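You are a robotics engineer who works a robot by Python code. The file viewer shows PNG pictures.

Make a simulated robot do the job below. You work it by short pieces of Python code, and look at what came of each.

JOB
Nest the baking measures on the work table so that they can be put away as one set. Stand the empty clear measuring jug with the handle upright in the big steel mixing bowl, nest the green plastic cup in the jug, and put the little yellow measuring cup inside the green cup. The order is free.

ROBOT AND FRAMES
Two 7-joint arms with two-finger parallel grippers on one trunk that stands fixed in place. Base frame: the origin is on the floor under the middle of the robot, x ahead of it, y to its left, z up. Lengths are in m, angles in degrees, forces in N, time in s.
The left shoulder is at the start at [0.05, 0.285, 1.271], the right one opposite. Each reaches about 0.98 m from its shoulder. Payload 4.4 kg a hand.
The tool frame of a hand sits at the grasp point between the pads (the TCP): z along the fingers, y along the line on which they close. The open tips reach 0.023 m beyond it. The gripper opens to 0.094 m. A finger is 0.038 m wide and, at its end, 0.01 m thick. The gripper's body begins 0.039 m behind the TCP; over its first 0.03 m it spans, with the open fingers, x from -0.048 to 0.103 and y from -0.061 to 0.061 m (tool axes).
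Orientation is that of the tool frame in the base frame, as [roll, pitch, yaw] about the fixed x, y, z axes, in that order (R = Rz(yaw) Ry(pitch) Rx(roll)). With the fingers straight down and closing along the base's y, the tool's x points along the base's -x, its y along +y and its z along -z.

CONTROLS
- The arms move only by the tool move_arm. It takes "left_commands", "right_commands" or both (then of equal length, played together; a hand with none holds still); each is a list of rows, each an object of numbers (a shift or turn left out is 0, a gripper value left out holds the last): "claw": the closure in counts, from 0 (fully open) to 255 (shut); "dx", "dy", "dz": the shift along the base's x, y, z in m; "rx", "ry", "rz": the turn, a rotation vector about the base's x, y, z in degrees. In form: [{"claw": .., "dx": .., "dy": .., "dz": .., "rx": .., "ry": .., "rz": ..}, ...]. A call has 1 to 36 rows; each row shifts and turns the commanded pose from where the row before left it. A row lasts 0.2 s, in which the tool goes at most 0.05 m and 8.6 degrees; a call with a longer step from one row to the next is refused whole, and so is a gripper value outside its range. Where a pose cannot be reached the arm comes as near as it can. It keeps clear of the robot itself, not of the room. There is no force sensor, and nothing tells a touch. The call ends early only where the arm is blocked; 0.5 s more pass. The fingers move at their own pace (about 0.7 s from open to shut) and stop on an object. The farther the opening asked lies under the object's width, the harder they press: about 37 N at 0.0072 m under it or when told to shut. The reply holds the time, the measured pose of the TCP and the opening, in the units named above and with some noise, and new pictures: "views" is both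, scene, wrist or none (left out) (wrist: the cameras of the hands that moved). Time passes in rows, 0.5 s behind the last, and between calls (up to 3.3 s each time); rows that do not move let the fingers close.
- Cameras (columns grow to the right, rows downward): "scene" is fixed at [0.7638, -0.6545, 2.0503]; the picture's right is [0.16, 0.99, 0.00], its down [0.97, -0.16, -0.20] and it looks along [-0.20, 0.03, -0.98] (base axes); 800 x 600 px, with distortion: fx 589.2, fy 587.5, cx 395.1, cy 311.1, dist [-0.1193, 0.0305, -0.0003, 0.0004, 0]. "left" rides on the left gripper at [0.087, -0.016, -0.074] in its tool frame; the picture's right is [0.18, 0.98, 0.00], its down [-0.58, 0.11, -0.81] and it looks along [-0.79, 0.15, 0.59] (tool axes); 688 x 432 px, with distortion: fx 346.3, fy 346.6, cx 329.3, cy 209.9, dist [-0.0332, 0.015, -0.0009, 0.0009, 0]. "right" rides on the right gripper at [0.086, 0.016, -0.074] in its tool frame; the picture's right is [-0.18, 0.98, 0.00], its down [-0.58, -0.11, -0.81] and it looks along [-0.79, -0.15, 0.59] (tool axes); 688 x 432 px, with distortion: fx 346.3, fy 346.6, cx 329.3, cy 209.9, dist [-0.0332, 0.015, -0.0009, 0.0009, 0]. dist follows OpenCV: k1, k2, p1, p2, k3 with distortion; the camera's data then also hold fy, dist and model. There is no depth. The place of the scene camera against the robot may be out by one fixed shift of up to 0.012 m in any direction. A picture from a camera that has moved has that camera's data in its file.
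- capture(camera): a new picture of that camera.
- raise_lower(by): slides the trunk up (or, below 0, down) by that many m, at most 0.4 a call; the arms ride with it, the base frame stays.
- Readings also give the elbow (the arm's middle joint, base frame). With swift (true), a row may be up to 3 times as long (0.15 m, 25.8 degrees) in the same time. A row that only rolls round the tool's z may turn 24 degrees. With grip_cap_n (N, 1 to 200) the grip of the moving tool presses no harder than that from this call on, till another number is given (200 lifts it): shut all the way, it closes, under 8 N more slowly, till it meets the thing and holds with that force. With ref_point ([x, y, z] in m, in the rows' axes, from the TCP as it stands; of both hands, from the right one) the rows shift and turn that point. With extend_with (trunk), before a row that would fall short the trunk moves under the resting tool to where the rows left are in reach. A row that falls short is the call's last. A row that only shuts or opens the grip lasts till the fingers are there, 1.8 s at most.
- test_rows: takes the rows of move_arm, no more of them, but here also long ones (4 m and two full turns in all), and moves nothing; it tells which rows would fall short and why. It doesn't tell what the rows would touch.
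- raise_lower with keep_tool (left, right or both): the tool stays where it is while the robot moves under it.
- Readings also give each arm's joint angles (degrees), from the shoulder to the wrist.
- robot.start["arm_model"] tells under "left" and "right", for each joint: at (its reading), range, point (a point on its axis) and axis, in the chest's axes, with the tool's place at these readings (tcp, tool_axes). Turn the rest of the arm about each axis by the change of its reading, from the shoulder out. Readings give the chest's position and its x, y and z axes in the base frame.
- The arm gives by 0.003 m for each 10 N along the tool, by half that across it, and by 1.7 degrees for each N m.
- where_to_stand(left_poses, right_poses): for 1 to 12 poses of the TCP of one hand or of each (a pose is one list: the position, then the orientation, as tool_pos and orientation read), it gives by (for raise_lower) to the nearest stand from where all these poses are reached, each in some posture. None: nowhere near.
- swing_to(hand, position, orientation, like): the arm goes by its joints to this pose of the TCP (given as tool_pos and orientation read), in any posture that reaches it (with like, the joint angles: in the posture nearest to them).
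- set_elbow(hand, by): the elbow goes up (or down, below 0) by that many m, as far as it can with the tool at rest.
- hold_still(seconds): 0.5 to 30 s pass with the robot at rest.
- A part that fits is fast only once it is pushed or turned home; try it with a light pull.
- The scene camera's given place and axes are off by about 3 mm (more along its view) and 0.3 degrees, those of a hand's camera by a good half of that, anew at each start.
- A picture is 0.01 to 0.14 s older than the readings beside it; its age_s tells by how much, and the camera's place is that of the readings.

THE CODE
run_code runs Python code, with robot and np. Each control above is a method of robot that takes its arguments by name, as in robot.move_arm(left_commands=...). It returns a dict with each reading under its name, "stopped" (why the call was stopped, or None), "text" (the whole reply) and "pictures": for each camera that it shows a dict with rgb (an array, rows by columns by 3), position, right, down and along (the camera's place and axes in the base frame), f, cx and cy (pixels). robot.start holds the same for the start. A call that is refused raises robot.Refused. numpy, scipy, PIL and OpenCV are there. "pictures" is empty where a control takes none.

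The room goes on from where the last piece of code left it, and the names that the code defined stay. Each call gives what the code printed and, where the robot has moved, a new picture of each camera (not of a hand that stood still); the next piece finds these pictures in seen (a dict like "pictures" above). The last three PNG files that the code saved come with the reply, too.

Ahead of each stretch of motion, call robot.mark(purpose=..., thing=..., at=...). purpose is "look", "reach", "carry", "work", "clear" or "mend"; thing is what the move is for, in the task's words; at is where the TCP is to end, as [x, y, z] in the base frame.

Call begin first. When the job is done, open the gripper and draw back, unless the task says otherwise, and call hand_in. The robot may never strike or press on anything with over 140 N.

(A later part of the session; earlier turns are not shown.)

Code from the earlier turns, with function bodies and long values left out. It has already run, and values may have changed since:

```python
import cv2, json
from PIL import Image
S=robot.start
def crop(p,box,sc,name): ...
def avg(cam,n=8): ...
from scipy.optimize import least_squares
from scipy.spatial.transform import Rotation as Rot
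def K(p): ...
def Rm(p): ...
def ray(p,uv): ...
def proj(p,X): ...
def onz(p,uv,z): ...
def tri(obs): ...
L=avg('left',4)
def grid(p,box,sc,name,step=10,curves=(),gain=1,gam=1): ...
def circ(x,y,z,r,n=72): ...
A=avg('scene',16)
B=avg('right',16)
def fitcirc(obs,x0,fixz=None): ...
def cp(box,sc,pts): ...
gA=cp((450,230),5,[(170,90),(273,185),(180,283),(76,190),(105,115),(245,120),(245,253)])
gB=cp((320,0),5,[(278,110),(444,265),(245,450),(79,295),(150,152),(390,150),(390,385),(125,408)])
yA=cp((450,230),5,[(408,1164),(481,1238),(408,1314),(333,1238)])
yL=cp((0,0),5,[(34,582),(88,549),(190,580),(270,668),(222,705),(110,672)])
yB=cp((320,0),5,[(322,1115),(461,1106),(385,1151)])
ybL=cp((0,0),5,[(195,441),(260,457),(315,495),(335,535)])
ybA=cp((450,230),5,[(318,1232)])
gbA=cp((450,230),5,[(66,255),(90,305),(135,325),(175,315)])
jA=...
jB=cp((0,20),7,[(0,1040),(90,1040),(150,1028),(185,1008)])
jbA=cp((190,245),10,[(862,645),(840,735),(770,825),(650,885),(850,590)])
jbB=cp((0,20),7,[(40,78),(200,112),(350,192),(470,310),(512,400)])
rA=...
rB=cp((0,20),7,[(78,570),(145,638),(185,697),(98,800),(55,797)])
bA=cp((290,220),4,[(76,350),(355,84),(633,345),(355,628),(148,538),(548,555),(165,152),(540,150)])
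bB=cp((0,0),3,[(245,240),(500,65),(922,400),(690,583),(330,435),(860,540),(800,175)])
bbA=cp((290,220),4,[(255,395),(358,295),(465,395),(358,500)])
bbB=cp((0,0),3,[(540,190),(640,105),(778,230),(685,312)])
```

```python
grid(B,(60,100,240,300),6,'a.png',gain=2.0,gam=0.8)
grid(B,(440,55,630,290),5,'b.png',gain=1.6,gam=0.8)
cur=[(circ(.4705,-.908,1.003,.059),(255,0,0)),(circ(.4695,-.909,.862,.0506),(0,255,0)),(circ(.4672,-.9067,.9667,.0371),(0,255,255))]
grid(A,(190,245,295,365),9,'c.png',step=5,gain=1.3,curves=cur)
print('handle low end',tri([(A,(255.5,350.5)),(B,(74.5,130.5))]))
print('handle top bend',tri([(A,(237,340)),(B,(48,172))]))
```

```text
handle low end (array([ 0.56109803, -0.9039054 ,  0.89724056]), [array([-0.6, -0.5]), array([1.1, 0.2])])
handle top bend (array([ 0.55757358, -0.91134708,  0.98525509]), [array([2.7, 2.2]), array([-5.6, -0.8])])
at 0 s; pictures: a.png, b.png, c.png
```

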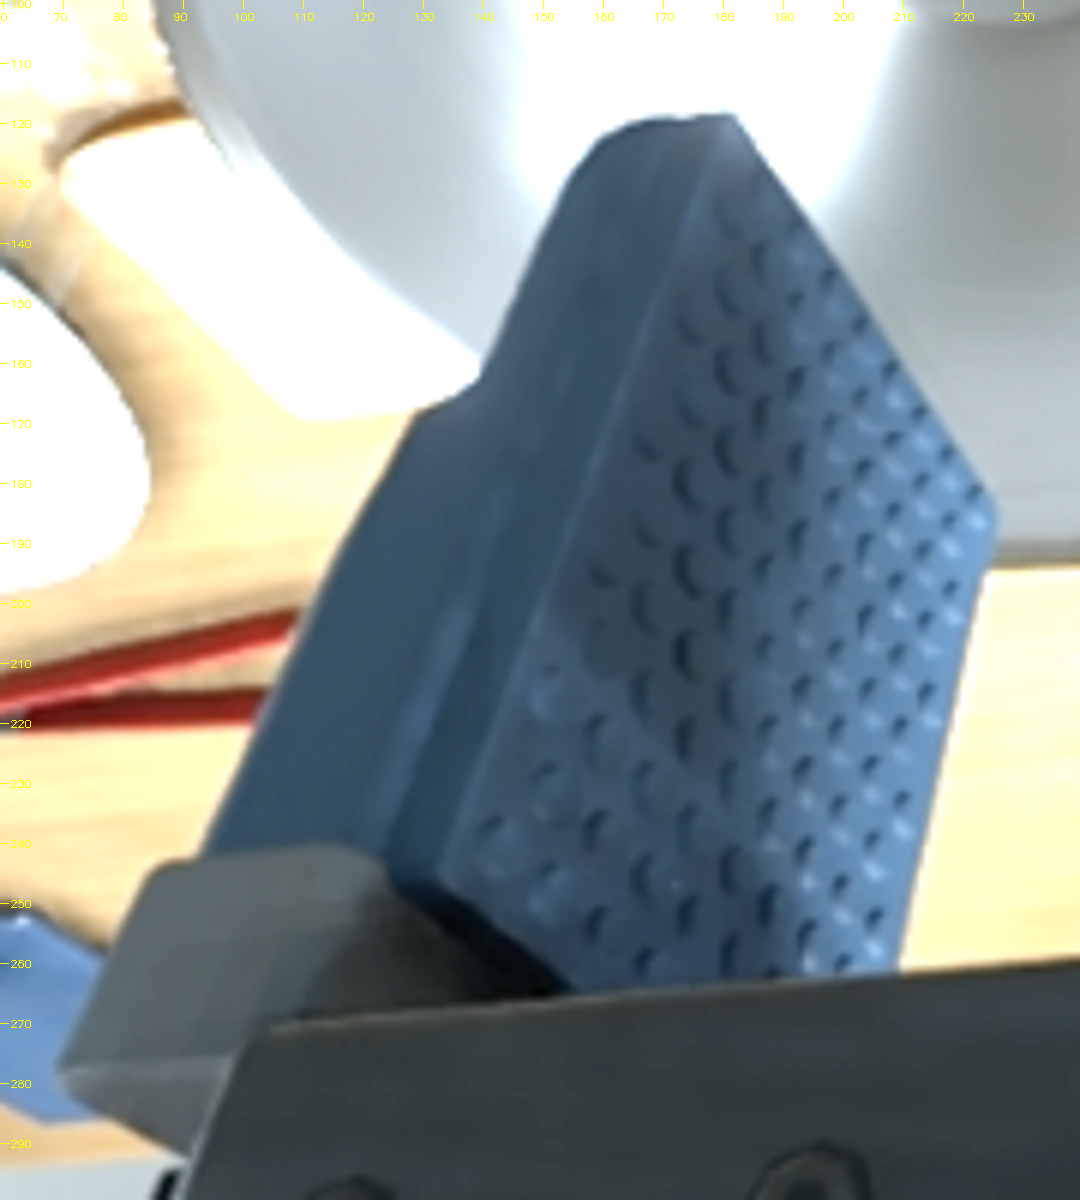

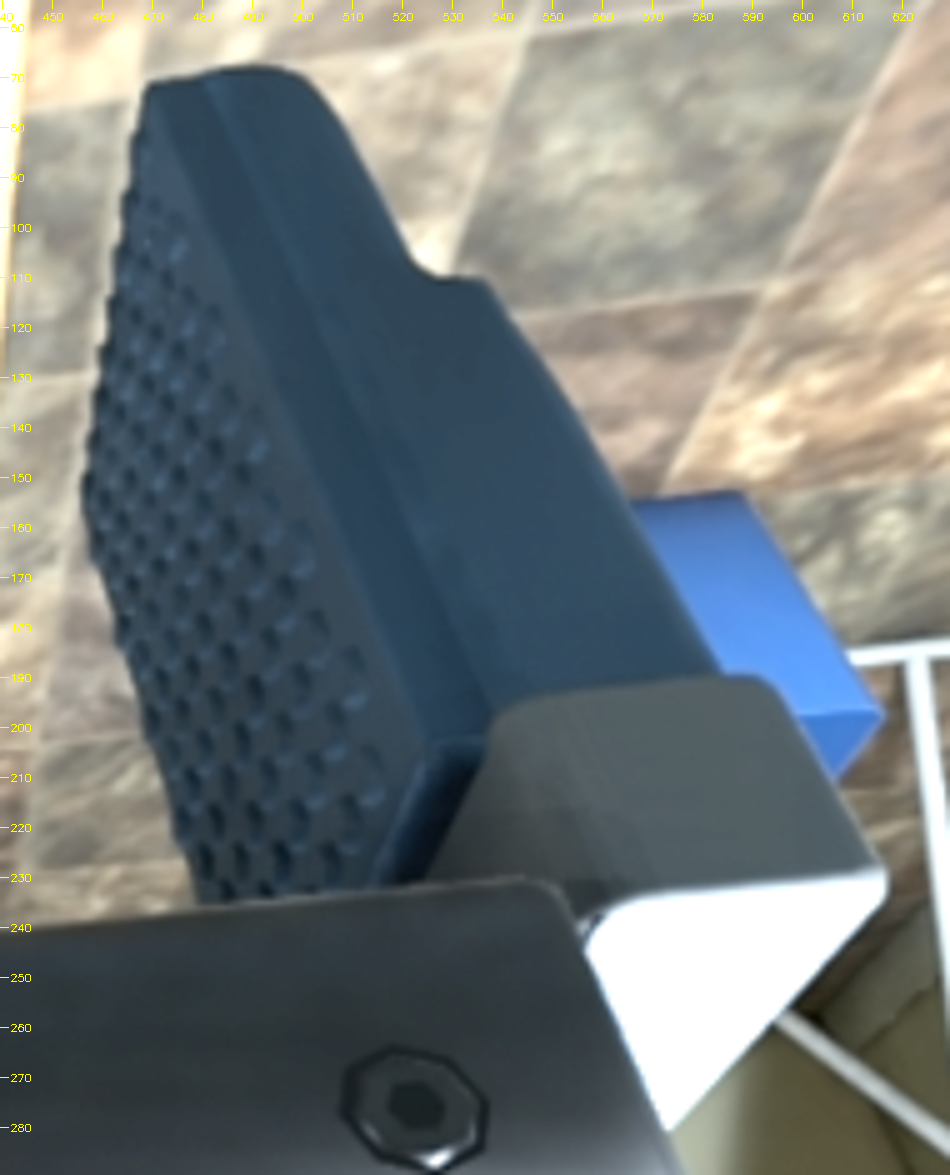

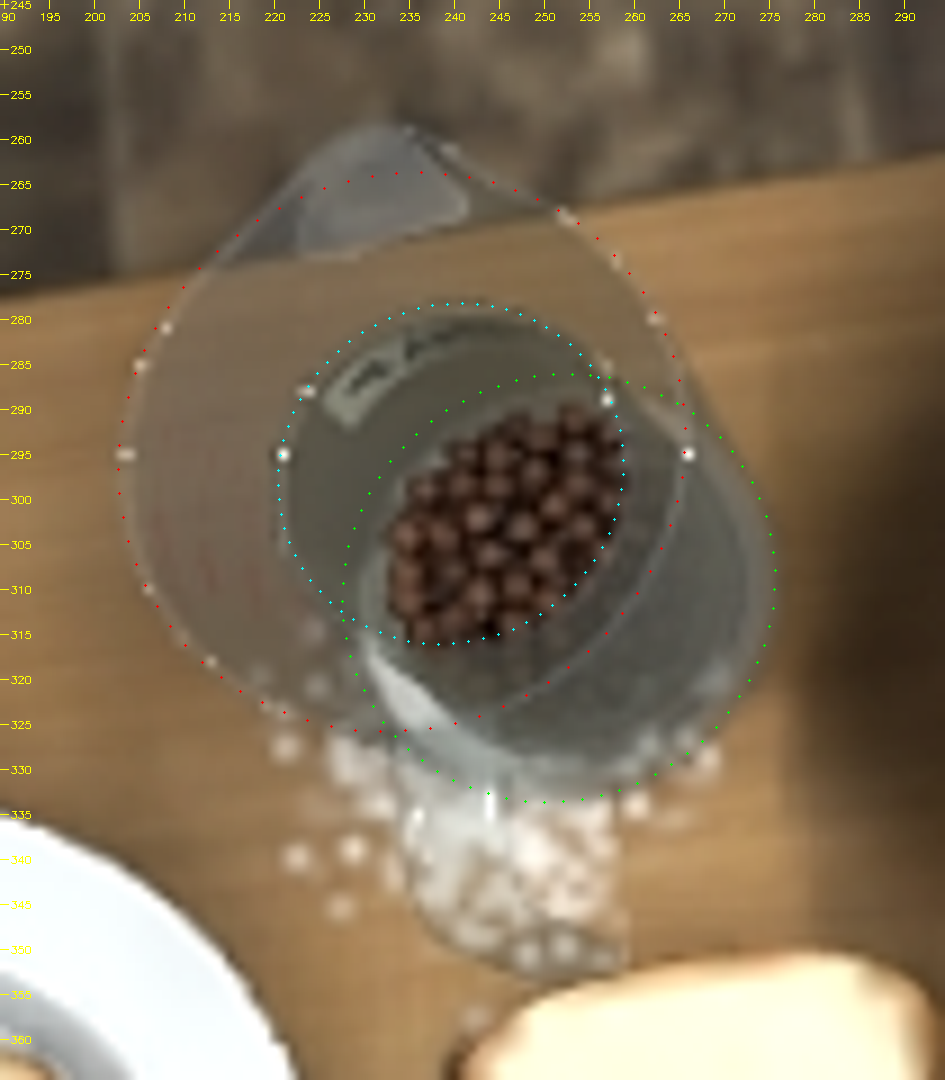

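```python
def Rof(rpy): return Rot.from_euler('xyz',rpy,degrees=True).as_matrix()
T0=np.array(S['right_tool_pos']); R0=Rof(S['right_orientation'])
def toolplane(p,uv,ax,val,T=T0,R=R0):
    d=ray(p,uv)@R; o=(np.array(p['position'])-T)@R; t=(val-o[ax])/d[:,ax]; return np.round(o+d*t[:,None],4)
pl=cp((60,100),6,[(733,115),(1000,515),(438,882)])
print('pad -y',toolplane(B,pl,1,-0.047))
pr=cp((440,55),5,[(148,88),(83,500),(428,742)])
print('pad +y',toolplane(B,pr,1,0.047))
print(toolplane(B,cp((440,55),5,[(148,88),(270,67),(320,90),(412,260),(440,278),(485,280),(560,390),(720,672),(428,742),(490,715),(770,682),(888,875),(600,915),(550,885)]),0,0.019))
print(toolplane(B,cp((60,100),6,[(733,115),(640,118),(570,180),(480,378),(415,412),(345,535),(200,855),(438,882),(155,870),(58,1075),(250,1035)]),0,0.019))
print(toolplane(L,[(195,71),(165,73),(148,98),(128,113),(89,187),(76,195),(60,230),(122,228)],0,0.019,np.array(S['left_tool_pos']),Rof(S['left_orientation'])))
# bowl silhouette from B
grid(B,(70,0,320,130),5,'a.png',gain=1.3)
```

```text
pad -y [[ 0.0209 -0.047   0.021 ]
 [-0.0157 -0.047   0.0213]
 [ 0.0209 -0.047  -0.0297]]
pad +y [[ 0.0233  0.047   0.0175]
 [-0.0118  0.047   0.0185]
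 [ 0.0239  0.047  -0.031 ]]
[[ 0.019   0.049   0.0237]
 [ 0.019   0.0563  0.0239]
 [ 0.019   0.0584  0.0208]
 [ 0.019   0.0586  0.0044]
 [ 0.019   0.0595  0.0026]
 [ 0.019   0.0616  0.002 ]
 [ 0.019   0.0622 -0.0069]
 [ 0.019   0.0623 -0.0256]
 [ 0.019   0.0493 -0.0276]
 [ 0.019   0.0523 -0.0265]
 [ 0.019   0.064  -0.0264]
 [ 0.019   0.0642 -0.0366]
 [ 0.019   0.053  -0.0372]
 [ 0.019   0.0517 -0.0355]]
[[ 0.019  -0.0489  0.0237]
 [ 0.019  -0.0554  0.025 ]
 [ 0.019  -0.0584  0.0201]
 [ 0.019  -0.0585  0.0041]
 [ 0.019  -0.0618  0.0021]
 [ 0.019  -0.0626 -0.0064]
 [ 0.019  -0.0625 -0.0256]
 [ 0.019  -0.0488 -0.0284]
 [ 0.019  -0.0646 -0.0262]
 [ 0.019  -0.0646 -0.0365]
 [ 0.019  -0.0555 -0.0353]]
[[ 0.019  -0.0457  0.0212]
 [ 0.019  -0.0536  0.0179]
 [ 0.019  -0.0547  0.0055]
 [ 0.019  -0.0576 -0.0016]
 [ 0.019  -0.0574 -0.0269]
 [ 0.019  -0.059  -0.0294]
 [ 0.019  -0.0584 -0.0383]
 [ 0.019  -0.0473 -0.0364]]
at 0 s; pictures: a.png
```

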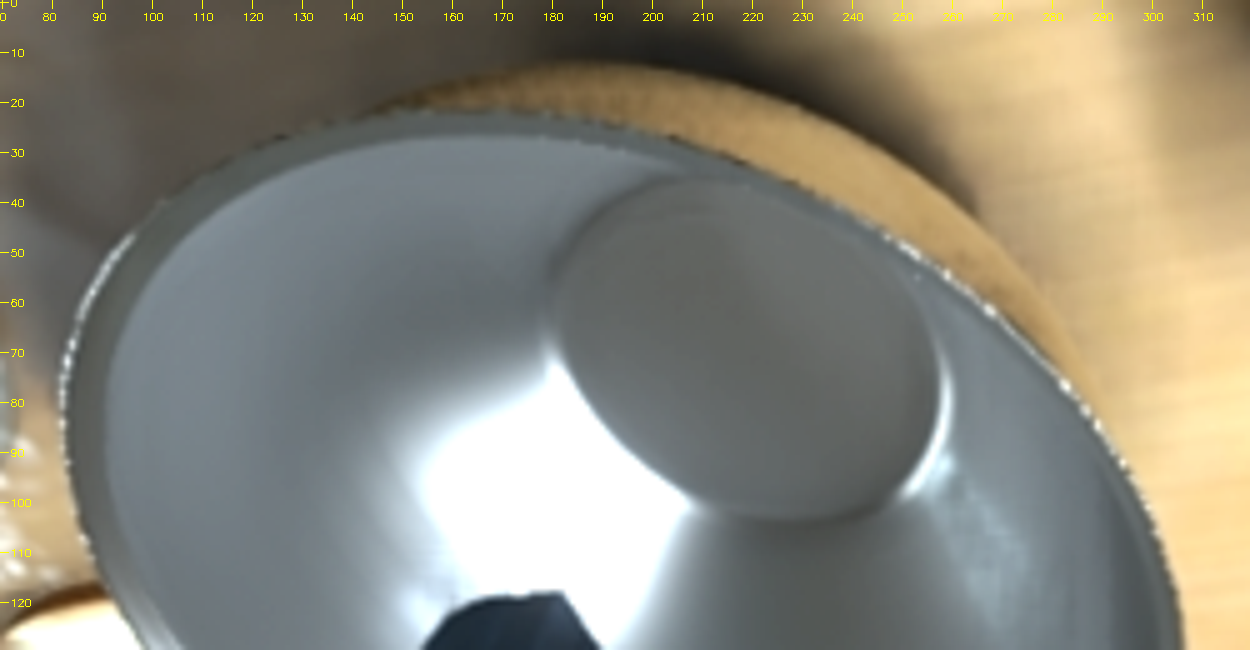

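```python
sil=cp((70,0),5,[(400,98),(500,70),(600,61),(700,73),(800,103),(900,160),(1000,245),(1070,345)])
for z in np.arange(.86,.99,.01):
    X=onz(B,sil,z); r=np.hypot(X[:,0]-.5305,X[:,1]+.6503); print(round(z,3),np.round(r,4))
print(robot.where_to_stand(right_poses=[[.8905,-.4148,.92,180,0,180]]))
for t in (5,10,13,16,20):
    R=Rot.from_euler('y',-t,degrees=True)*Rot.from_euler('xyz',[180,0,180],degrees=True)
    o=list(np.round(R.as_euler('xyz',degrees=True),2))
    r=robot.where_to_stand(right_poses=[[.8905,-.4148,.915]+[float(a) for a in o]]); print(t,o,R.as_matrix()[:,2].round(2),r['text'])
```

```text
0.86 [0.1049 0.093  0.0853 0.0801 0.0778 0.0774 0.0823 0.0909]
0.87 [0.1048 0.0949 0.0888 0.0848 0.0832 0.0826 0.0863 0.0929]
0.88 [0.1051 0.0972 0.0926 0.0896 0.0885 0.0879 0.0905 0.0952]
0.89 [0.1059 0.0998 0.0965 0.0945 0.0939 0.0932 0.0949 0.0979]
0.9 [0.1072 0.1027 0.1007 0.0995 0.0993 0.0985 0.0994 0.1009]
0.91 [0.1088 0.1059 0.105  0.1045 0.1047 0.1039 0.104  0.1041]
0.92 [0.1108 0.1094 0.1095 0.1096 0.11   0.1092 0.1088 0.1077]
0.93 [0.1132 0.1131 0.1141 0.1148 0.1154 0.1146 0.1136 0.1115]
0.94 [0.116  0.117  0.1188 0.1199 0.1208 0.1199 0.1185 0.1155]
0.95 [0.1191 0.1212 0.1236 0.1251 0.1262 0.1253 0.1235 0.1197]
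0.96 [0.1225 0.1255 0.1285 0.1304 0.1316 0.1307 0.1286 0.1241]
0.97 [0.1262 0.13   0.1334 0.1356 0.137  0.1361 0.1337 0.1287]
0.98 [0.1301 0.1346 0.1385 0.1409 0.1424 0.1415 0.1389 0.1334]
{'stopped': None, 'text': 'by: None', 'by': None, 'pictures': {}}
5 [np.float64(180.0), np.float64(5.0), np.float64(180.0)] [ 0.09  0.   -1.  ] by: None
10 [np.float64(180.0), np.float64(10.0), np.float64(180.0)] [ 0.17  0.   -0.98] by: None
13 [np.float64(180.0), np.float64(13.0), np.float64(180.0)] [ 0.22  0.   -0.97] by: None
16 [np.float64(180.0), np.float64(16.0), np.float64(180.0)] [ 0.28  0.   -0.96] by: None
20 [np.float64(180.0), np.float64(20.0), np.float64(180.0)] [ 0.34  0.   -0.94] by: None
at 0 s; pictures: scene
```

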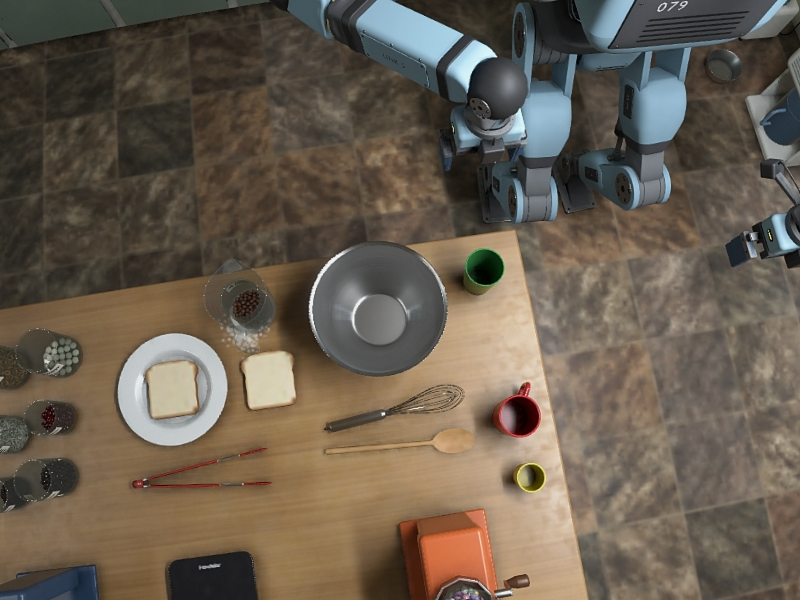

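```python
AM=S['arm_model']['right']
def fk(q,chest=np.array([0.0005,0.0011,1.271]),AM=AM):
    R=np.eye(3); t=np.zeros(3); pts=[]
    for i in range(7):
        p=np.array(AM['point'][i]); a=np.array(AM['axis'][i]); a=a/np.linalg.norm(a)
        pts.append(R@p+t+chest)
        Ri=Rot.from_rotvec(a*np.radians(q[i]-AM['at'][i])).as_matrix()
        t=t+R@(p-Ri@p); R=R@Ri
    return R@np.array(AM['tcp'])+t+chest, R@np.array(AM['tool_axes']).T, np.array(pts)
lo=np.array(AM['range'])[:,0]; hi=np.array(AM['range'])[:,1]
def ik(T,R,q0,cz=1.271,w=1e-5):
    ch=np.array([0.0005,0.0011,cz])
    def res(q):
        t,r,_=fk(q,ch); return np.r_[t-T,0.2*Rot.from_matrix(r@R.T).as_rotvec(),w*(q-q0)]
    s=least_squares(res,np.clip(q0,lo+1e-3,hi-1e-3),bounds=(lo,hi)); return np.round(s.x,1),round(float(np.linalg.norm(s.fun[:6])),4)
def rpy(R): return [float(a) for a in np.round(Rot.from_matrix(R).as_euler('xyz',degrees=True),2)]
DOWN=Rof([180,0,180])
def ori(yaw=0,lean=0,leandir=0):
    # yaw about z from DOWN; fingers lean by 'lean' toward azimuth leandir
    ax=np.array([np.sin(np.radians(leandir)),-np.cos(np.radians(leandir)),0])
    return Rot.from_rotvec(ax*np.radians(lean)).as_matrix()@Rot.from_euler('z',yaw,degrees=True).as_matrix()@DOWN
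q0=np.array(AM['at'])
for e in (2,10,20,30): 
    q=q0.copy(); q[3]=e; _,_,p=fk(q); print(e,np.linalg.norm(p[5]-p[1]))
for t in (13,16,20,25,30,35,40,45):
    R=ori(0,t,-9)
    r=robot.where_to_stand(right_poses=[[.8905,-.4148,.915]+rpy(R)]); print(t,r['text'],ik(np.array([.8905,-.4148,.915]),R,q0,1.08))
print(robot.where_to_stand(right_poses=[[.47,-.85,.995]+rpy(ori(0))])['text'])
print(robot.where_to_stand(right_poses=[[.47,-.85,.995]+rpy(ori(0)),[.47,-.85,1.14]+rpy(ori(0)),[.47,-.875,.845+.11]+rpy(ori(0))])['text'])
```

```text
2 0.8206018646636488
10 0.8203958887214824
20 0.8145231104748791
30 0.802455111308785
13 by: None (array([-66. , 147. ,  39.1,  62.4, 120.5, -45.8,  16.5]), 0.082)
16 by: None (array([-66. , 147. ,  38.9,  62.9, 118.8, -43.7,  17.8]), 0.0771)
20 by: None (array([-66. , 147. ,  38.6,  63.6, 116.3, -40.9,  19.8]), 0.0709)
25 by: None (array([-66. , 147. ,  38.2,  64.5, 112.5, -37.3,  23. ]), 0.0636)
30 by: -0.2 (array([-66. , 147. ,  37.6,  65.5, 107.9, -33.7,  27.1]), 0.057)
35 by: -0.2 (array([-66. , 147. ,  37. ,  66.6, 102. , -30.1,  32.5]), 0.0512)
40 by: -0.2 (array([-66. , 147. ,  36.3,  67.7,  94.4, -26.7,  39.7]), 0.0462)
45 by: -0.2 (array([-66. , 147. ,  35.5,  68.9,  84.4, -23.8,  49.2]), 0.0423)
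by: -0.1
by: 0.0
at 0 s; pictures: scene
```

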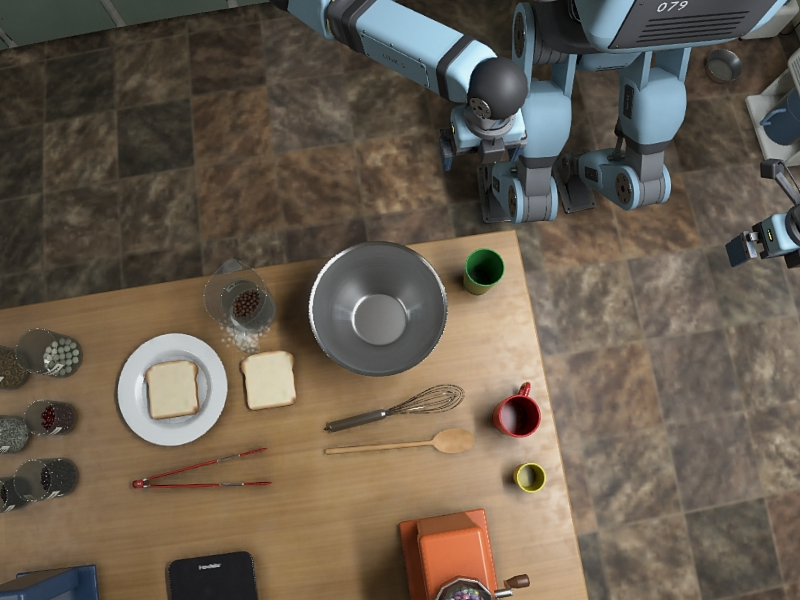

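```python
from scipy.spatial.transform import Slerp
def longrows(T,R,wps):
    rows=[]
    for p,r in wps:
        p=np.array(p,float); d=p-T; rv=Rot.from_matrix(r@R.T).as_rotvec(degrees=True)
        rows.append(dict(dx=float(d[0]),dy=float(d[1]),dz=float(d[2]),rx=float(rv[0]),ry=float(rv[1]),rz=float(rv[2]))); T,R=p,r
    return rows
RJ=ori(0,3.4,-90)
wp=[((.47,-.848,1.08),RJ),((.47,-.852,.995),RJ),((.47,-.852,1.15),RJ),((.527,-.594,1.15),RJ),((.527,-.594,.997),RJ),((.527,-.594,1.05),RJ),((.527,-.65,1.05),DOWN),((.527,-.65,.975),DOWN),((.527,-.65,1.14),DOWN),((.467,-.907,1.14),DOWN),((.467,-.907,.967),DOWN),((.467,-.907,1.1),DOWN),((.75,-.45,1.15),ori(-99,10,-9)),((.884,-.414,.92),ori(-99,10,-9))]
r=robot.test_rows(right_commands=longrows(T0,R0,wp)); print(r['text']); print([k for k in r])
def track(q,T,R,wps,cz=1.271,n=12):
    for p,r in wps:
        p=np.array(p,float); sl=Slerp([0,1],Rot.from_matrix([R,r]))
        for s in np.linspace(0,1,n+1)[1:]: q,e=ik(T+(p-T)*s,sl(s).as_matrix(),q,cz)
        T,R=p,r; print(p,q,e,fk(q,np.array([0,0,cz]))[2][3].round(2))
    return q
q=track(q0,T0,R0,wp[:-1])
q=track(q,np.array([.75,-.45,1.15-.19]),wp[-1][1],[wp[-1]],cz=1.081)
```

```text
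right hand would fall short: row 14 (row 14: joint 4 at its end (1 is at the shoulder); short by 0.024 m and 0.0 degrees; the last pose is in reach with the trunk moved by -0.1 m; with extend_with the robot looks for a place from which the rows are in reach)
['stopped', 'text', 'right hand would fall short', 'pictures']
[ 0.47  -0.848  1.08 ] [-31.4  98.8  16.   69.7  99.4 -77.  -17.3] 0.0 [ 0.1  -0.7   1.32]
[ 0.47  -0.852  0.995] [-49.1 102.6  17.6  66.5 108.6 -63.6 -19.8] 0.0 [ 0.14 -0.69  1.32]
[ 0.47  -0.852  1.15 ] [-23.7  99.   17.4  68.7  96.9 -85.9 -18.2] 0.0 [ 0.1  -0.7   1.33]
[ 0.527 -0.594  1.15 ] [-30.9 110.5  22.   98.7 102.7 -78.4  16.8] 0.0 [ 0.15 -0.68  1.39]
[ 0.527 -0.594  0.997] [-50.3 113.2  21.4  96.8  99.1 -59.1  19.2] 0.0 [ 0.19 -0.67  1.37]
[ 0.527 -0.594  1.05 ] [-43.  111.1  21.6  98.4  99.5 -66.5  18.5] 0.0 [ 0.17 -0.67  1.37]
[ 0.527 -0.65   1.05 ] [-42.8 107.5  22.   90.9 103.4 -68.2   7.9] 0.0 [ 0.15 -0.68  1.36]
[ 0.527 -0.65   0.975] [-54.3 110.4  22.7  88.5 104.9 -57.8   7.4] 0.0 [ 0.19 -0.68  1.35]
[ 0.527 -0.65   1.14 ] [-32.2 106.5  23.1  91.4 103.9 -79.8   7.8] 0.0 [ 0.13 -0.69  1.37]
[ 0.467 -0.907  1.14 ] [-39.  103.9  22.8  53.6 108.9 -83.1 -30.3] 0.0 [ 0.13 -0.69  1.34]
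[ 0.467 -0.907  0.967] [-66.  111.1  14.4  49.  136.6 -60.  -38.9] 0.0 [ 0.2  -0.68  1.32]
[ 0.467 -0.907  1.1  ] [-38.8 110.4   3.7  53.8 126.1 -72.1 -34.3] 0.0 [ 0.16 -0.68  1.37]
[ 0.75 -0.45  1.15] [-55.6 147.   27.1  70.7 130.6 -56.8 112.4] 0.0 [ 0.35 -0.51  1.46]
[ 0.884 -0.414  0.92 ] [-66.  147.   39.8  61.9 121.7 -49.1 114.5] 0.081 [ 0.38 -0.5   1.21]
at 0 s; pictures: scene
```

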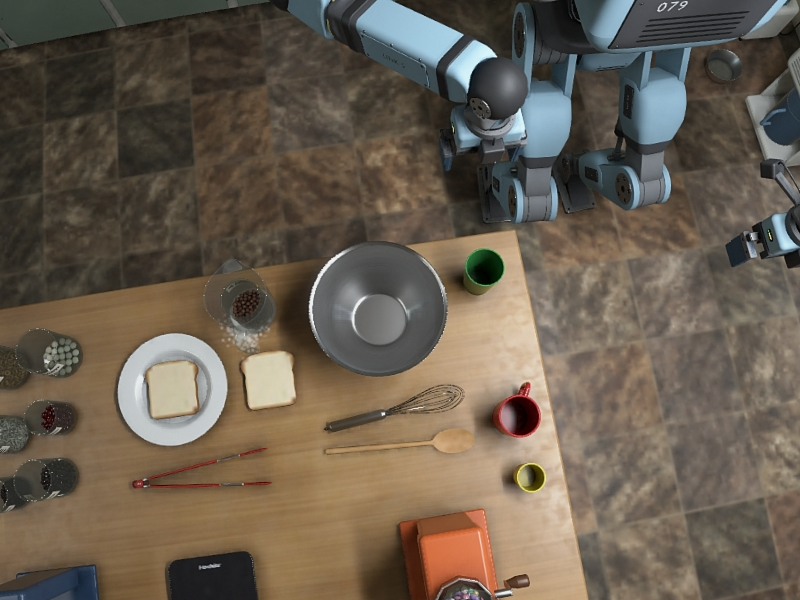

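```python
from scipy.interpolate import CubicSpline, PchipInterpolator
cmd={'T':T0.copy(),'R':R0.copy(),'claw':0}
def counts(g): return int(round(255*(1-g/0.094)))
def plan(wps,vmax=0.04,wmax=7.0,acc=0.012,claw=None,blend=0.03,claw_span=(0,1),vend=None,start=None):
    """wps: list of (pos,R). Polyline with rounded corners, eased speed."""
    T,R=(cmd['T'],cmd['R']) if start is None else start
    P=[T]+[np.array(p,float) for p,_ in wps]; Rs=[R]+[r for _,r in wps]
    seg=[max(np.linalg.norm(P[i+1]-P[i]),Rot.from_matrix(Rs[i+1]@Rs[i].T).magnitude()*180/np.pi*vmax/wmax,1e-6) for i in range(len(P)-1)]
    s=np.r_[0,np.cumsum(seg)]; P=np.array(P); sl=Slerp(s,Rot.from_matrix(np.array(Rs)))
    lin=lambda u:np.array([np.interp(u,s,P[:,k]) for k in range(3)])
    bl=blend if np.ndim(blend) else [blend]*(len(P)-2)
    def pos(u):
        for i in range(1,len(P)-1):
            b=min(bl[i-1],seg[i-1]*(0.5 if i>1 else 0.9),seg[i]*(0.5 if i<len(P)-2 else 0.9))
            if b>0 and abs(u-s[i])<b:
                t=(u-s[i]+b)/(2*b); return (1-t)**2*lin(s[i]-b)+2*t*(1-t)*P[i]+t*t*lin(s[i]+b)
        return lin(u)
    Ltot=s[-1]; ae=vend or acc
    for n in range(1,80):
        k=np.arange(n); v=np.minimum(np.minimum((k+.6)*acc,(n-k-.4)*ae),vmax)
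        if v.sum()>=Ltot: break
    u=np.minimum(np.cumsum(v)*Ltot/v.sum(),Ltot)
    poses=[(pos(a),sl(a).as_matrix()) for a in u]
    rows=longrows(T,R,poses)
    if claw is not None:
        for i,r in enumerate(rows):
            f=np.clip(((i+1)/n-claw_span[0])/max(claw_span[1]-claw_span[0],1e-6),0,1)
            if f>0: r['claw']=int(round(cmd['claw']+(claw-cmd['claw'])*f))
    return rows,poses
log=[]
def show(r):
    print('t',r.get('clock'),'stopped',r['stopped'],'pos',r['right_tool_pos'],'cmd',np.round(cmd['T'],4),'ori',r['right_orientation'],rpy(cmd['R']),'gap',r['right_finger_gap'],'q',r['right_joint angles'],'elbow',r['right_elbow'],'chest',r['chest position'])
    if 'short' in r['text'] or r['stopped']: print(r['text'])
def go(wps,**kw):
    extra={k:kw.pop(k) for k in ('grip_cap_n','extend_with') if k in kw}
    rows,poses=plan(wps,**kw); print(len(rows),'rows')
    r=robot.move_arm(right_commands=rows,**extra)
    cmd['T'],cmd['R']=poses[-1]
    if kw.get('claw') is not None: cmd['claw']=kw['claw']
    log.append(r); show(r); return r
def grip(c,**extra):
    r=robot.move_arm(right_commands=[dict(claw=int(c))],**extra); cmd['claw']=int(c); log.append(r); show(r); return r
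robot.mark(purpose='reach',thing='clear measuring jug',at=[.47,-.852,.997])
r=go([((.425,-.825,1.10),RJ)],claw=counts(.028),claw_span=(0,.6))
C1=avg('right',6); A1=avg('scene',6)
cur=[(circ(.4705,-.908,1.003,.059),(255,0,0)),(circ(.4695,-.909,.862,.0506),(0,255,0)),(circ(.4672,-.9067,.9667,.0371),(0,255,255))]
grid(C1,(0,0,400,300),3,'a.png',step=20,curves=cur)
```

```text
13 rows
t 3.0 stopped None pos [0.4233, -0.8245, 1.101] cmd [ 0.425 -0.825  1.1  ] ori [-176.9, 0.0, 179.7] [-176.6, 0.0, -180.0] gap 0.028 q [-28.6, 82.0, 35.8, 81.0, 78.9, -95.0, -13.7] elbow [0.0432, -0.7028, 1.2247] chest [0.001, 0.0007, 1.2724]
at 3 s; pictures: scene, right, a.png
```

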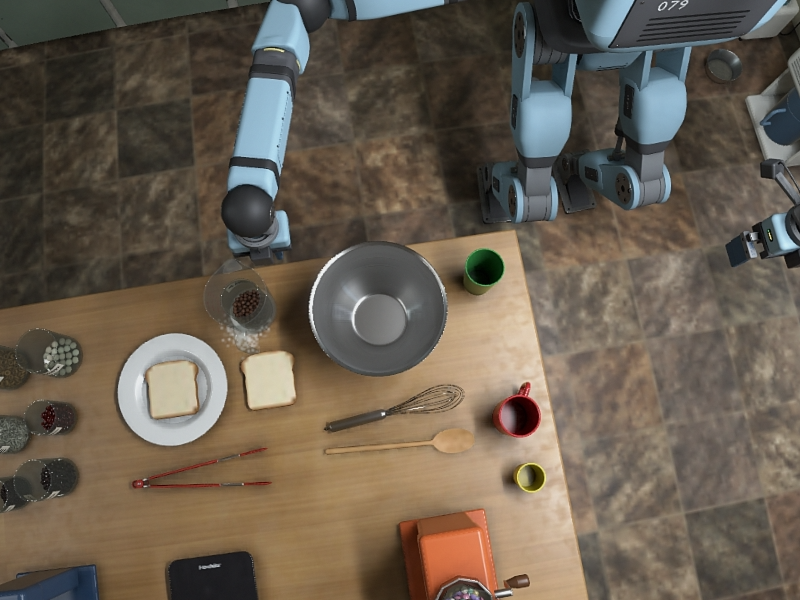

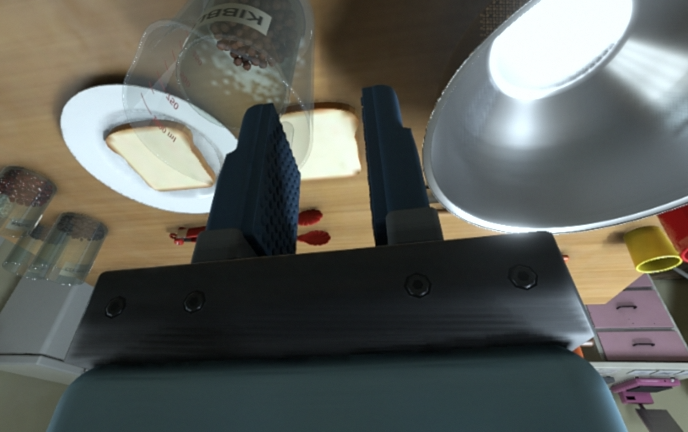

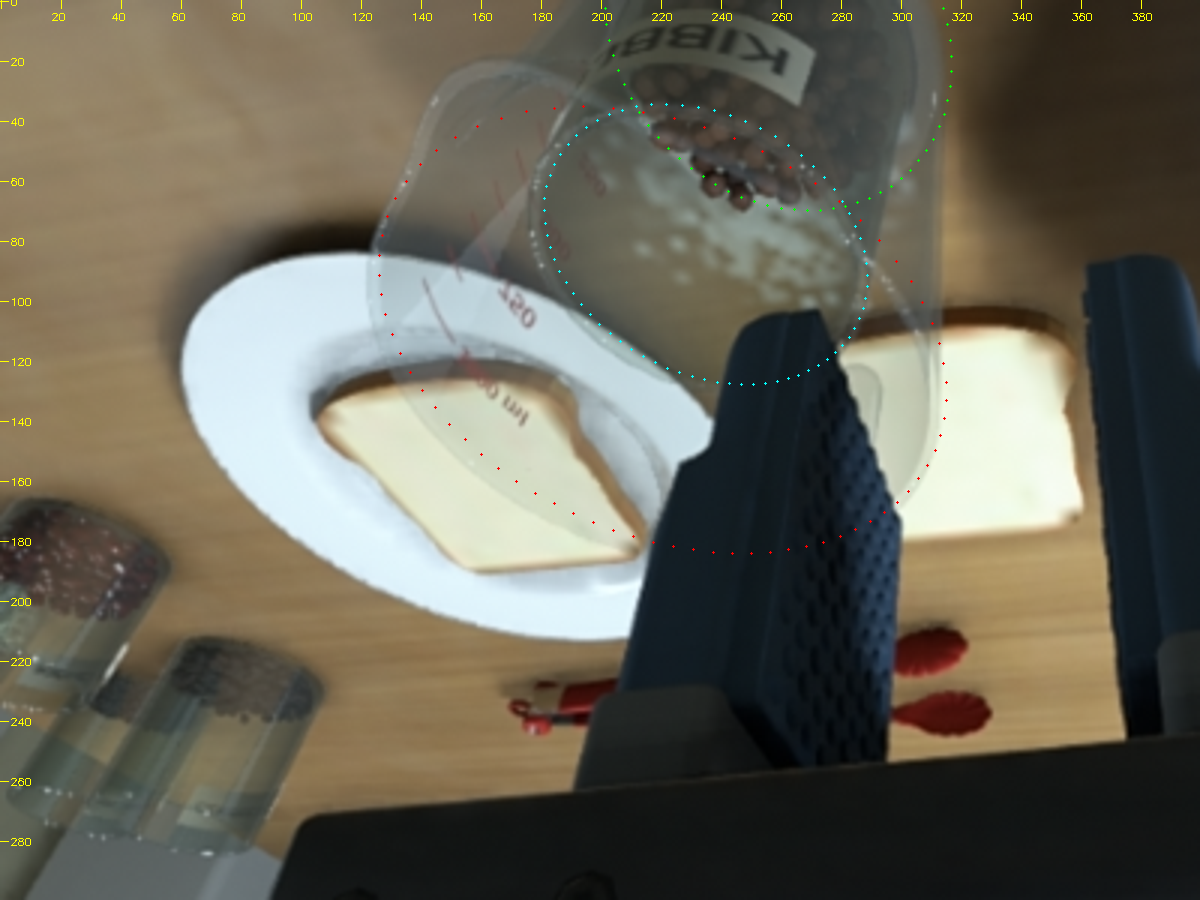

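```python
C1=avg('right',12)
grid(C1,(110,0,330,200),5,'a.png',step=10,gain=1.2)
a=C1['rgb'].astype(np.float32); g=cv2.cvtColor(a,cv2.COLOR_RGB2GRAY); hp=cv2.GaussianBlur(g,(0,0),.7)-cv2.GaussianBlur(g,(0,0),3)
def hpimg(p,k=12):
    g=cv2.cvtColor(p['rgb'].astype(np.float32),cv2.COLOR_RGB2GRAY); hp=cv2.GaussianBlur(g,(0,0),.6)-cv2.GaussianBlur(g,(0,0),2.5)
    q=dict(p); q['rgb']=np.repeat(np.clip(128+k*hp,0,255).astype(np.uint8)[...,None],3,2); return q
grid(hpimg(C1),(110,0,330,200),5,'b.png',step=10)
print(C1['position'])
```

```text
[ 0.3386 -0.8036  1.1731]
at 3 s; pictures: a.png, b.png
```

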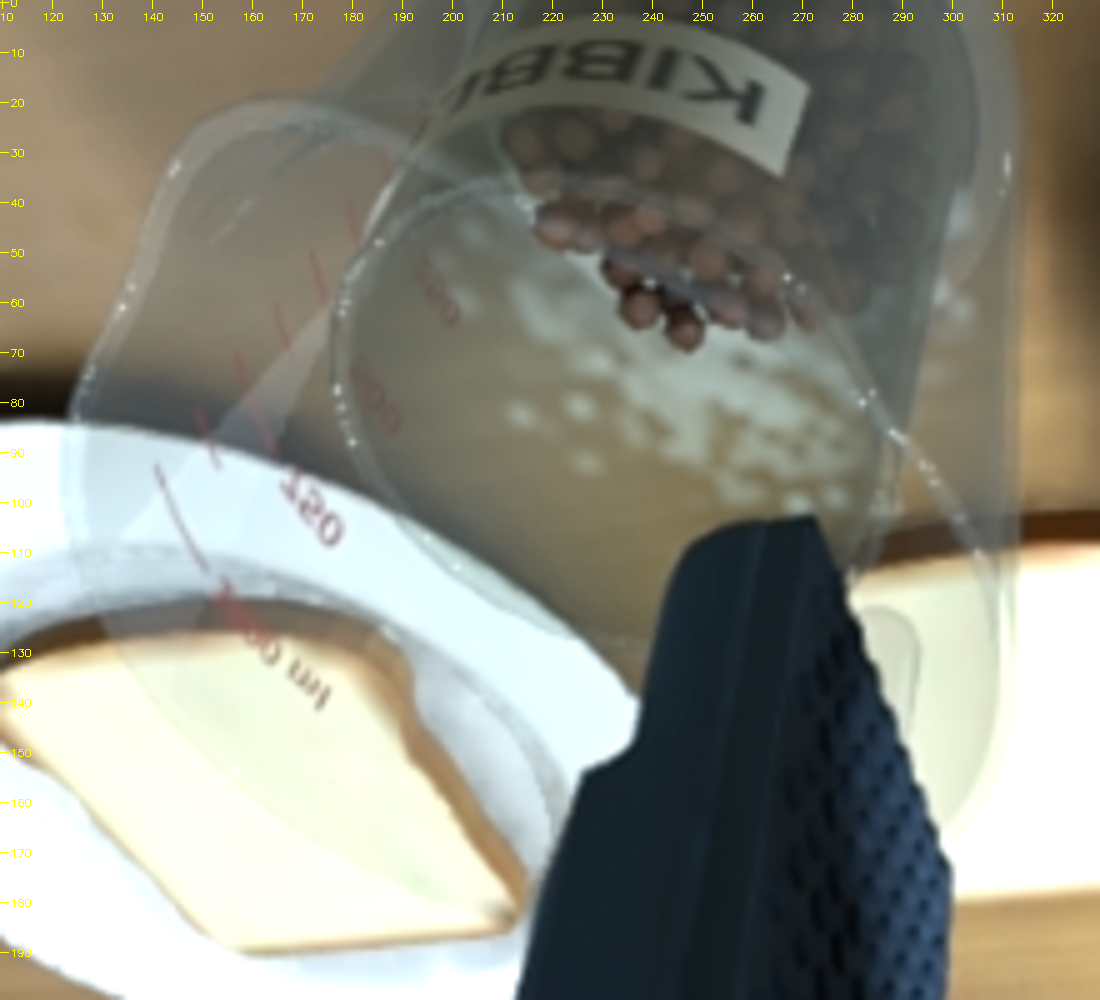

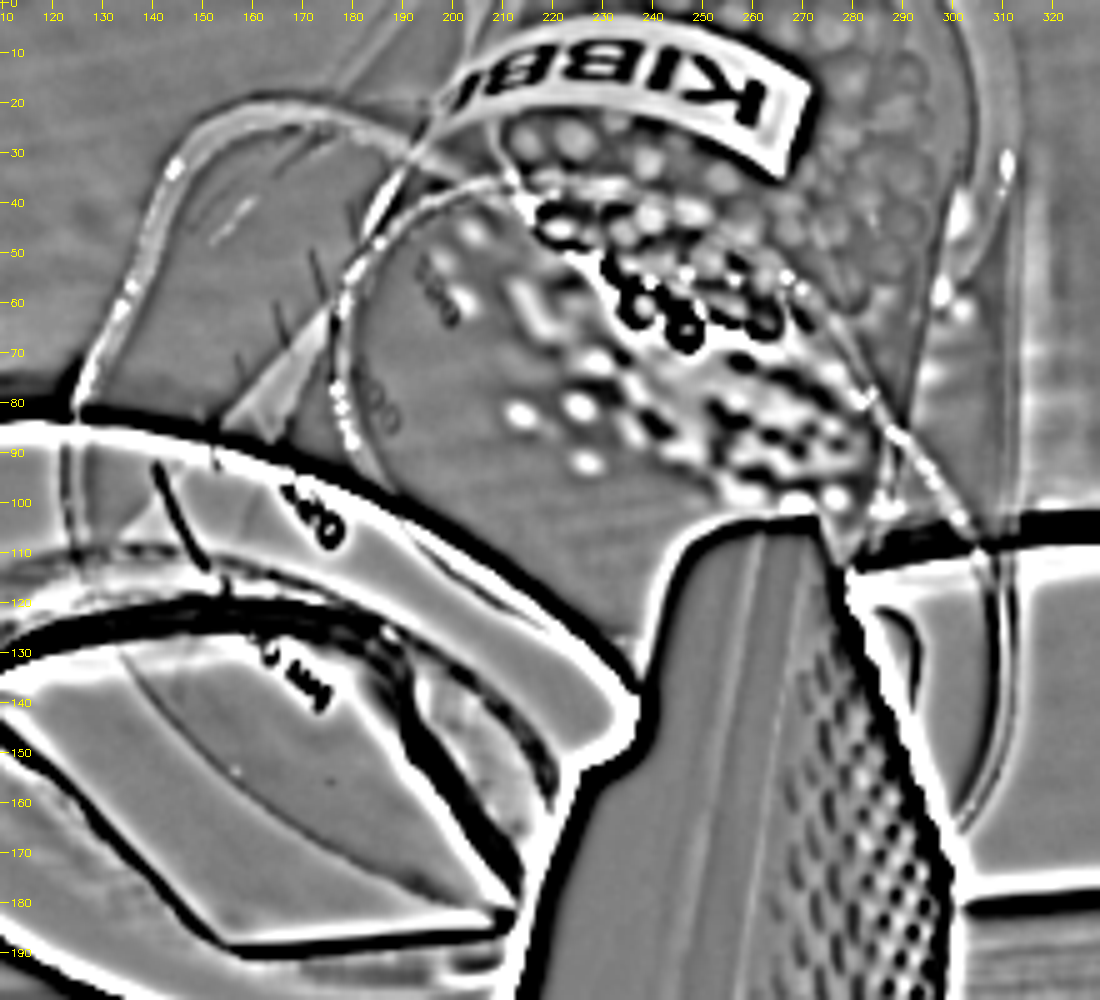

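```python
jC=cp((110,0),5,[(62,470),(70,570),(118,655),(200,750),(300,830),(420,895),(1014,650),(1005,750),(965,825),(985,545),(935,465)])
rC=cp((110,0),5,[(331,350),(345,272),(400,205),(480,178),(560,173),(680,200),(790,272),(898,450),(892,520),(345,450),(420,545),(500,610),(600,645)])
print('jug A+C',fitcirc([(A,jA),(C1,jC)],[.47,-.9,1,.06]),'B+C',fitcirc([(B,jB),(C1,jC)],[.47,-.9,1,.06]),'all',fitcirc([(A,jA),(B,jB),(C1,jC)],[.47,-.9,1,.06]))
print('jar A+C',fitcirc([(A,rA),(C1,rC)],[.47,-.9,.97,.04]),'B+C',fitcirc([(B,rB),(C1,rC)],[.47,-.9,.97,.04]),'all',fitcirc([(A,rA),(B,rB),(C1,rC)],[.47,-.9,.97,.04]))
print('tongs B+C',tri([(B,(52,221)),(C1,(178.5,240))]),tri([(A,(137.5,483.7)),(C1,(178.5,240))]))
print('yellow',tri([(L,(30,124.5)),(C1,(659,265))]),tri([(A,(530.9,477.3)),(C1,(659,265))]))
print('spout',onz(A,[(231,258.5)],1.003),onz(C1,[(153,24)],1.003))
hp=np.array([[.561,-.904,.897],[.561,-.904,.93],[.558,-.905,.99]]); print(proj(C1,hp))
print(tri([(B,(74.5,130.5)),(C1,(286.5,124))]),tri([(A,(255.5,350.5)),(C1,(286.5,124))]))
grid(C1,(400,0,688,290),4,'a.png',step=20,curves=[(circ(.5309,-.65,.9842,.1301,200),(255,0,0)),(circ(.5298,-.6505,.8624,.0546),(0,255,0)),(circ(.8905,-.4148,.915,.028,30),(0,0,255))])
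```

```text
jug A+C (array([ 0.4707, -0.9088,  1.0078,  0.059 ]), 1.09) B+C (array([ 0.4659, -0.9058,  1.0129,  0.0572]), 0.56) all (array([ 0.47  , -0.9087,  1.0079,  0.0588]), 1.19)
jar A+C (array([ 0.4675, -0.9082,  0.9684,  0.0389]), 0.96) B+C (array([ 0.4682, -0.9094,  0.9666,  0.0391]), 0.93) all (array([ 0.4677, -0.9087,  0.9674,  0.0389]), 1.09)
tongs B+C (array([ 0.7817383 , -1.16612904,  0.88903307]), [array([-0.1,  0.3]), array([ 0.1, -0.3])]) (array([ 0.78720457, -1.17067087,  0.88622435]), [array([0., 0.]), array([-0.,  0.])])
yellow (array([ 0.89175791, -0.41529738,  0.91425915]), [array([-0.1,  0.2]), array([ 0. , -0.2])]) (array([ 0.88923297, -0.41613925,  0.91568485]), [array([-0.4,  0.3]), array([ 0.8, -0.1])])
spout [[ 0.40062589 -0.90674201  1.003     ]] [[ 0.40353268 -0.91568954  1.003     ]]
[[289.17528773 123.56170485]
 [285.03136546 146.19265648]
 [274.00752171 192.778553  ]]
(array([ 0.56171264, -0.90725334,  0.89575971]), [array([0. , 0.2]), array([ 0. , -0.3])]) (array([ 0.56164482, -0.90507481,  0.89629696]), [array([-1., -0.]), array([ 1.9, -0.3])])
at 3 s; pictures: a.png
```

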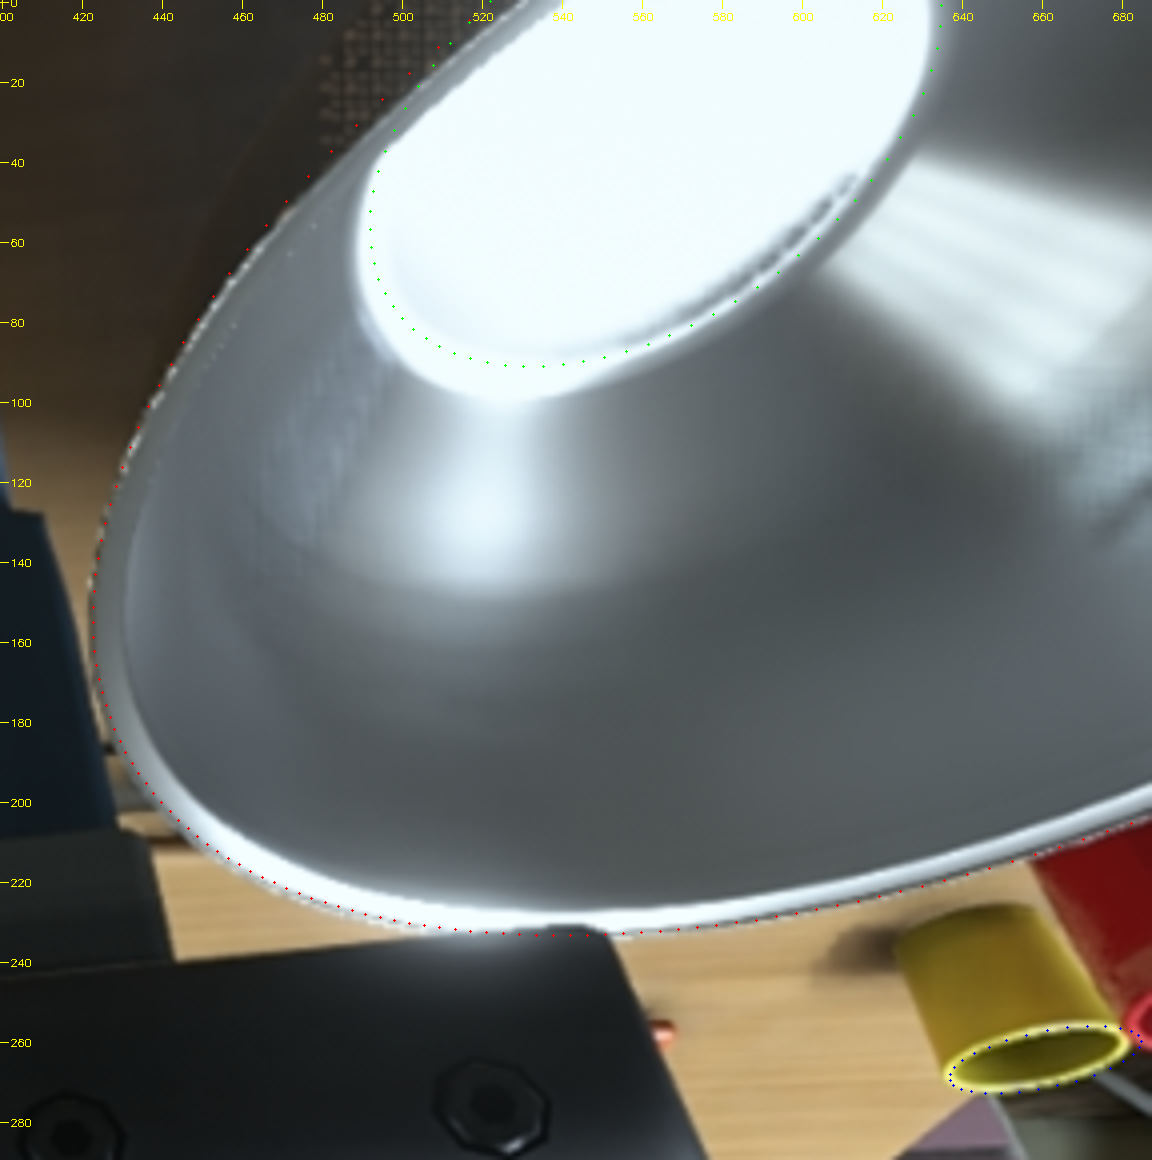

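```python
GJ=np.array([.4705,-.8533,.998])
robot.mark(purpose='reach',thing='clear measuring jug',at=list(GJ))
r=go([((.4705,-.850,1.058),RJ),(GJ,RJ)],vmax=.03,blend=.022,vend=.007)
C2=avg('right',4)
cur=[(circ(.470,-.909,1.007,.059,150),(255,0,0)),(circ(.468,-.909,.9674,.039),(0,255,255))]
grid(C2,(0,0,480,300),2,'a.png',step=20,curves=cur)
```

```text
8 rows
t 4.9 stopped None pos [0.4703, -0.8522, 0.9983] cmd [ 0.4705 -0.8533  0.998 ] ori [-176.9, 0.1, 179.8] [-176.6, 0.0, -180.0] gap 0.028 q [-50.6, 100.9, 22.5, 66.7, 105.7, -66.0, -18.9] elbow [0.1305, -0.6973, 1.3092] chest [0.0003, -0.0003, 1.2683]
at 5 s; pictures: scene, right, a.png
```

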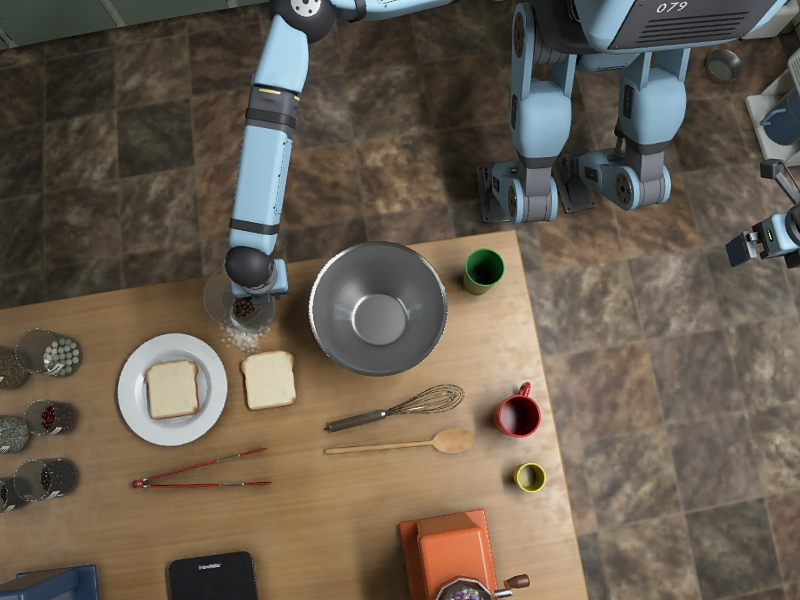

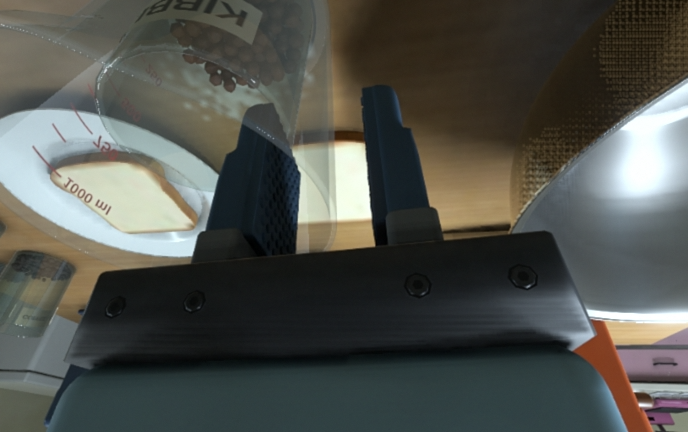

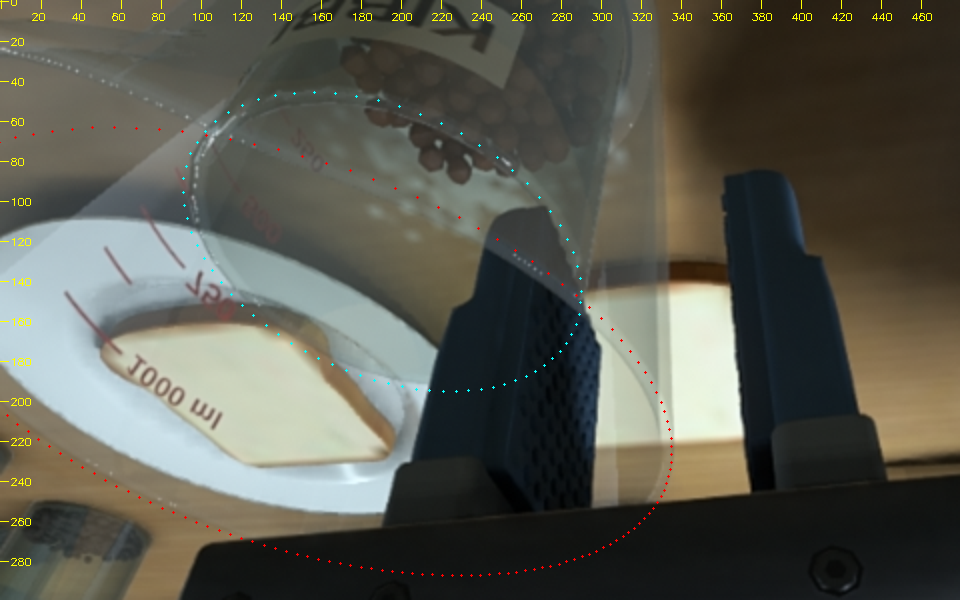

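```python
r=grip(255)
C3=avg('right',3)
robot.mark(purpose='carry',thing='clear measuring jug',at=[.527,-.595,1.0])
r=go([(GJ+[0,0,.05],RJ)],acc=.008)
C4=avg('right',6); A4=avg('scene',6)
Image.fromarray(np.vstack([C3['rgb'],C4['rgb']])).save('a.png')
grid(A4,(170,230,330,380),6,'b.png',gain=1.3)
```

```text
t 5.7 stopped None pos [0.4704, -0.8523, 0.9986] cmd [ 0.4705 -0.8533  0.998 ] ori [-176.5, 0.1, 179.7] [-176.6, 0.0, -180.0] gap 0.0063 q [-50.4, 100.9, 22.4, 66.9, 105.2, -65.9, -18.6] elbow [0.1305, -0.6973, 1.3092] chest [0.0001, -0.0002, 1.2683]
5 rows
t 7.4 stopped None pos [0.4703, -0.8529, 1.0466] cmd [ 0.4705 -0.8533  1.048 ] ori [-176.6, -0.1, 179.7] [-176.6, 0.0, -180.0] gap 0.0062 q [-40.9, 98.4, 22.3, 68.5, 99.8, -74.0, -17.5] elbow [0.1095, -0.6973, 1.3098] chest [0.0005, -0.0006, 1.269]
at 7 s; pictures: scene, right, a.png, b.png
```

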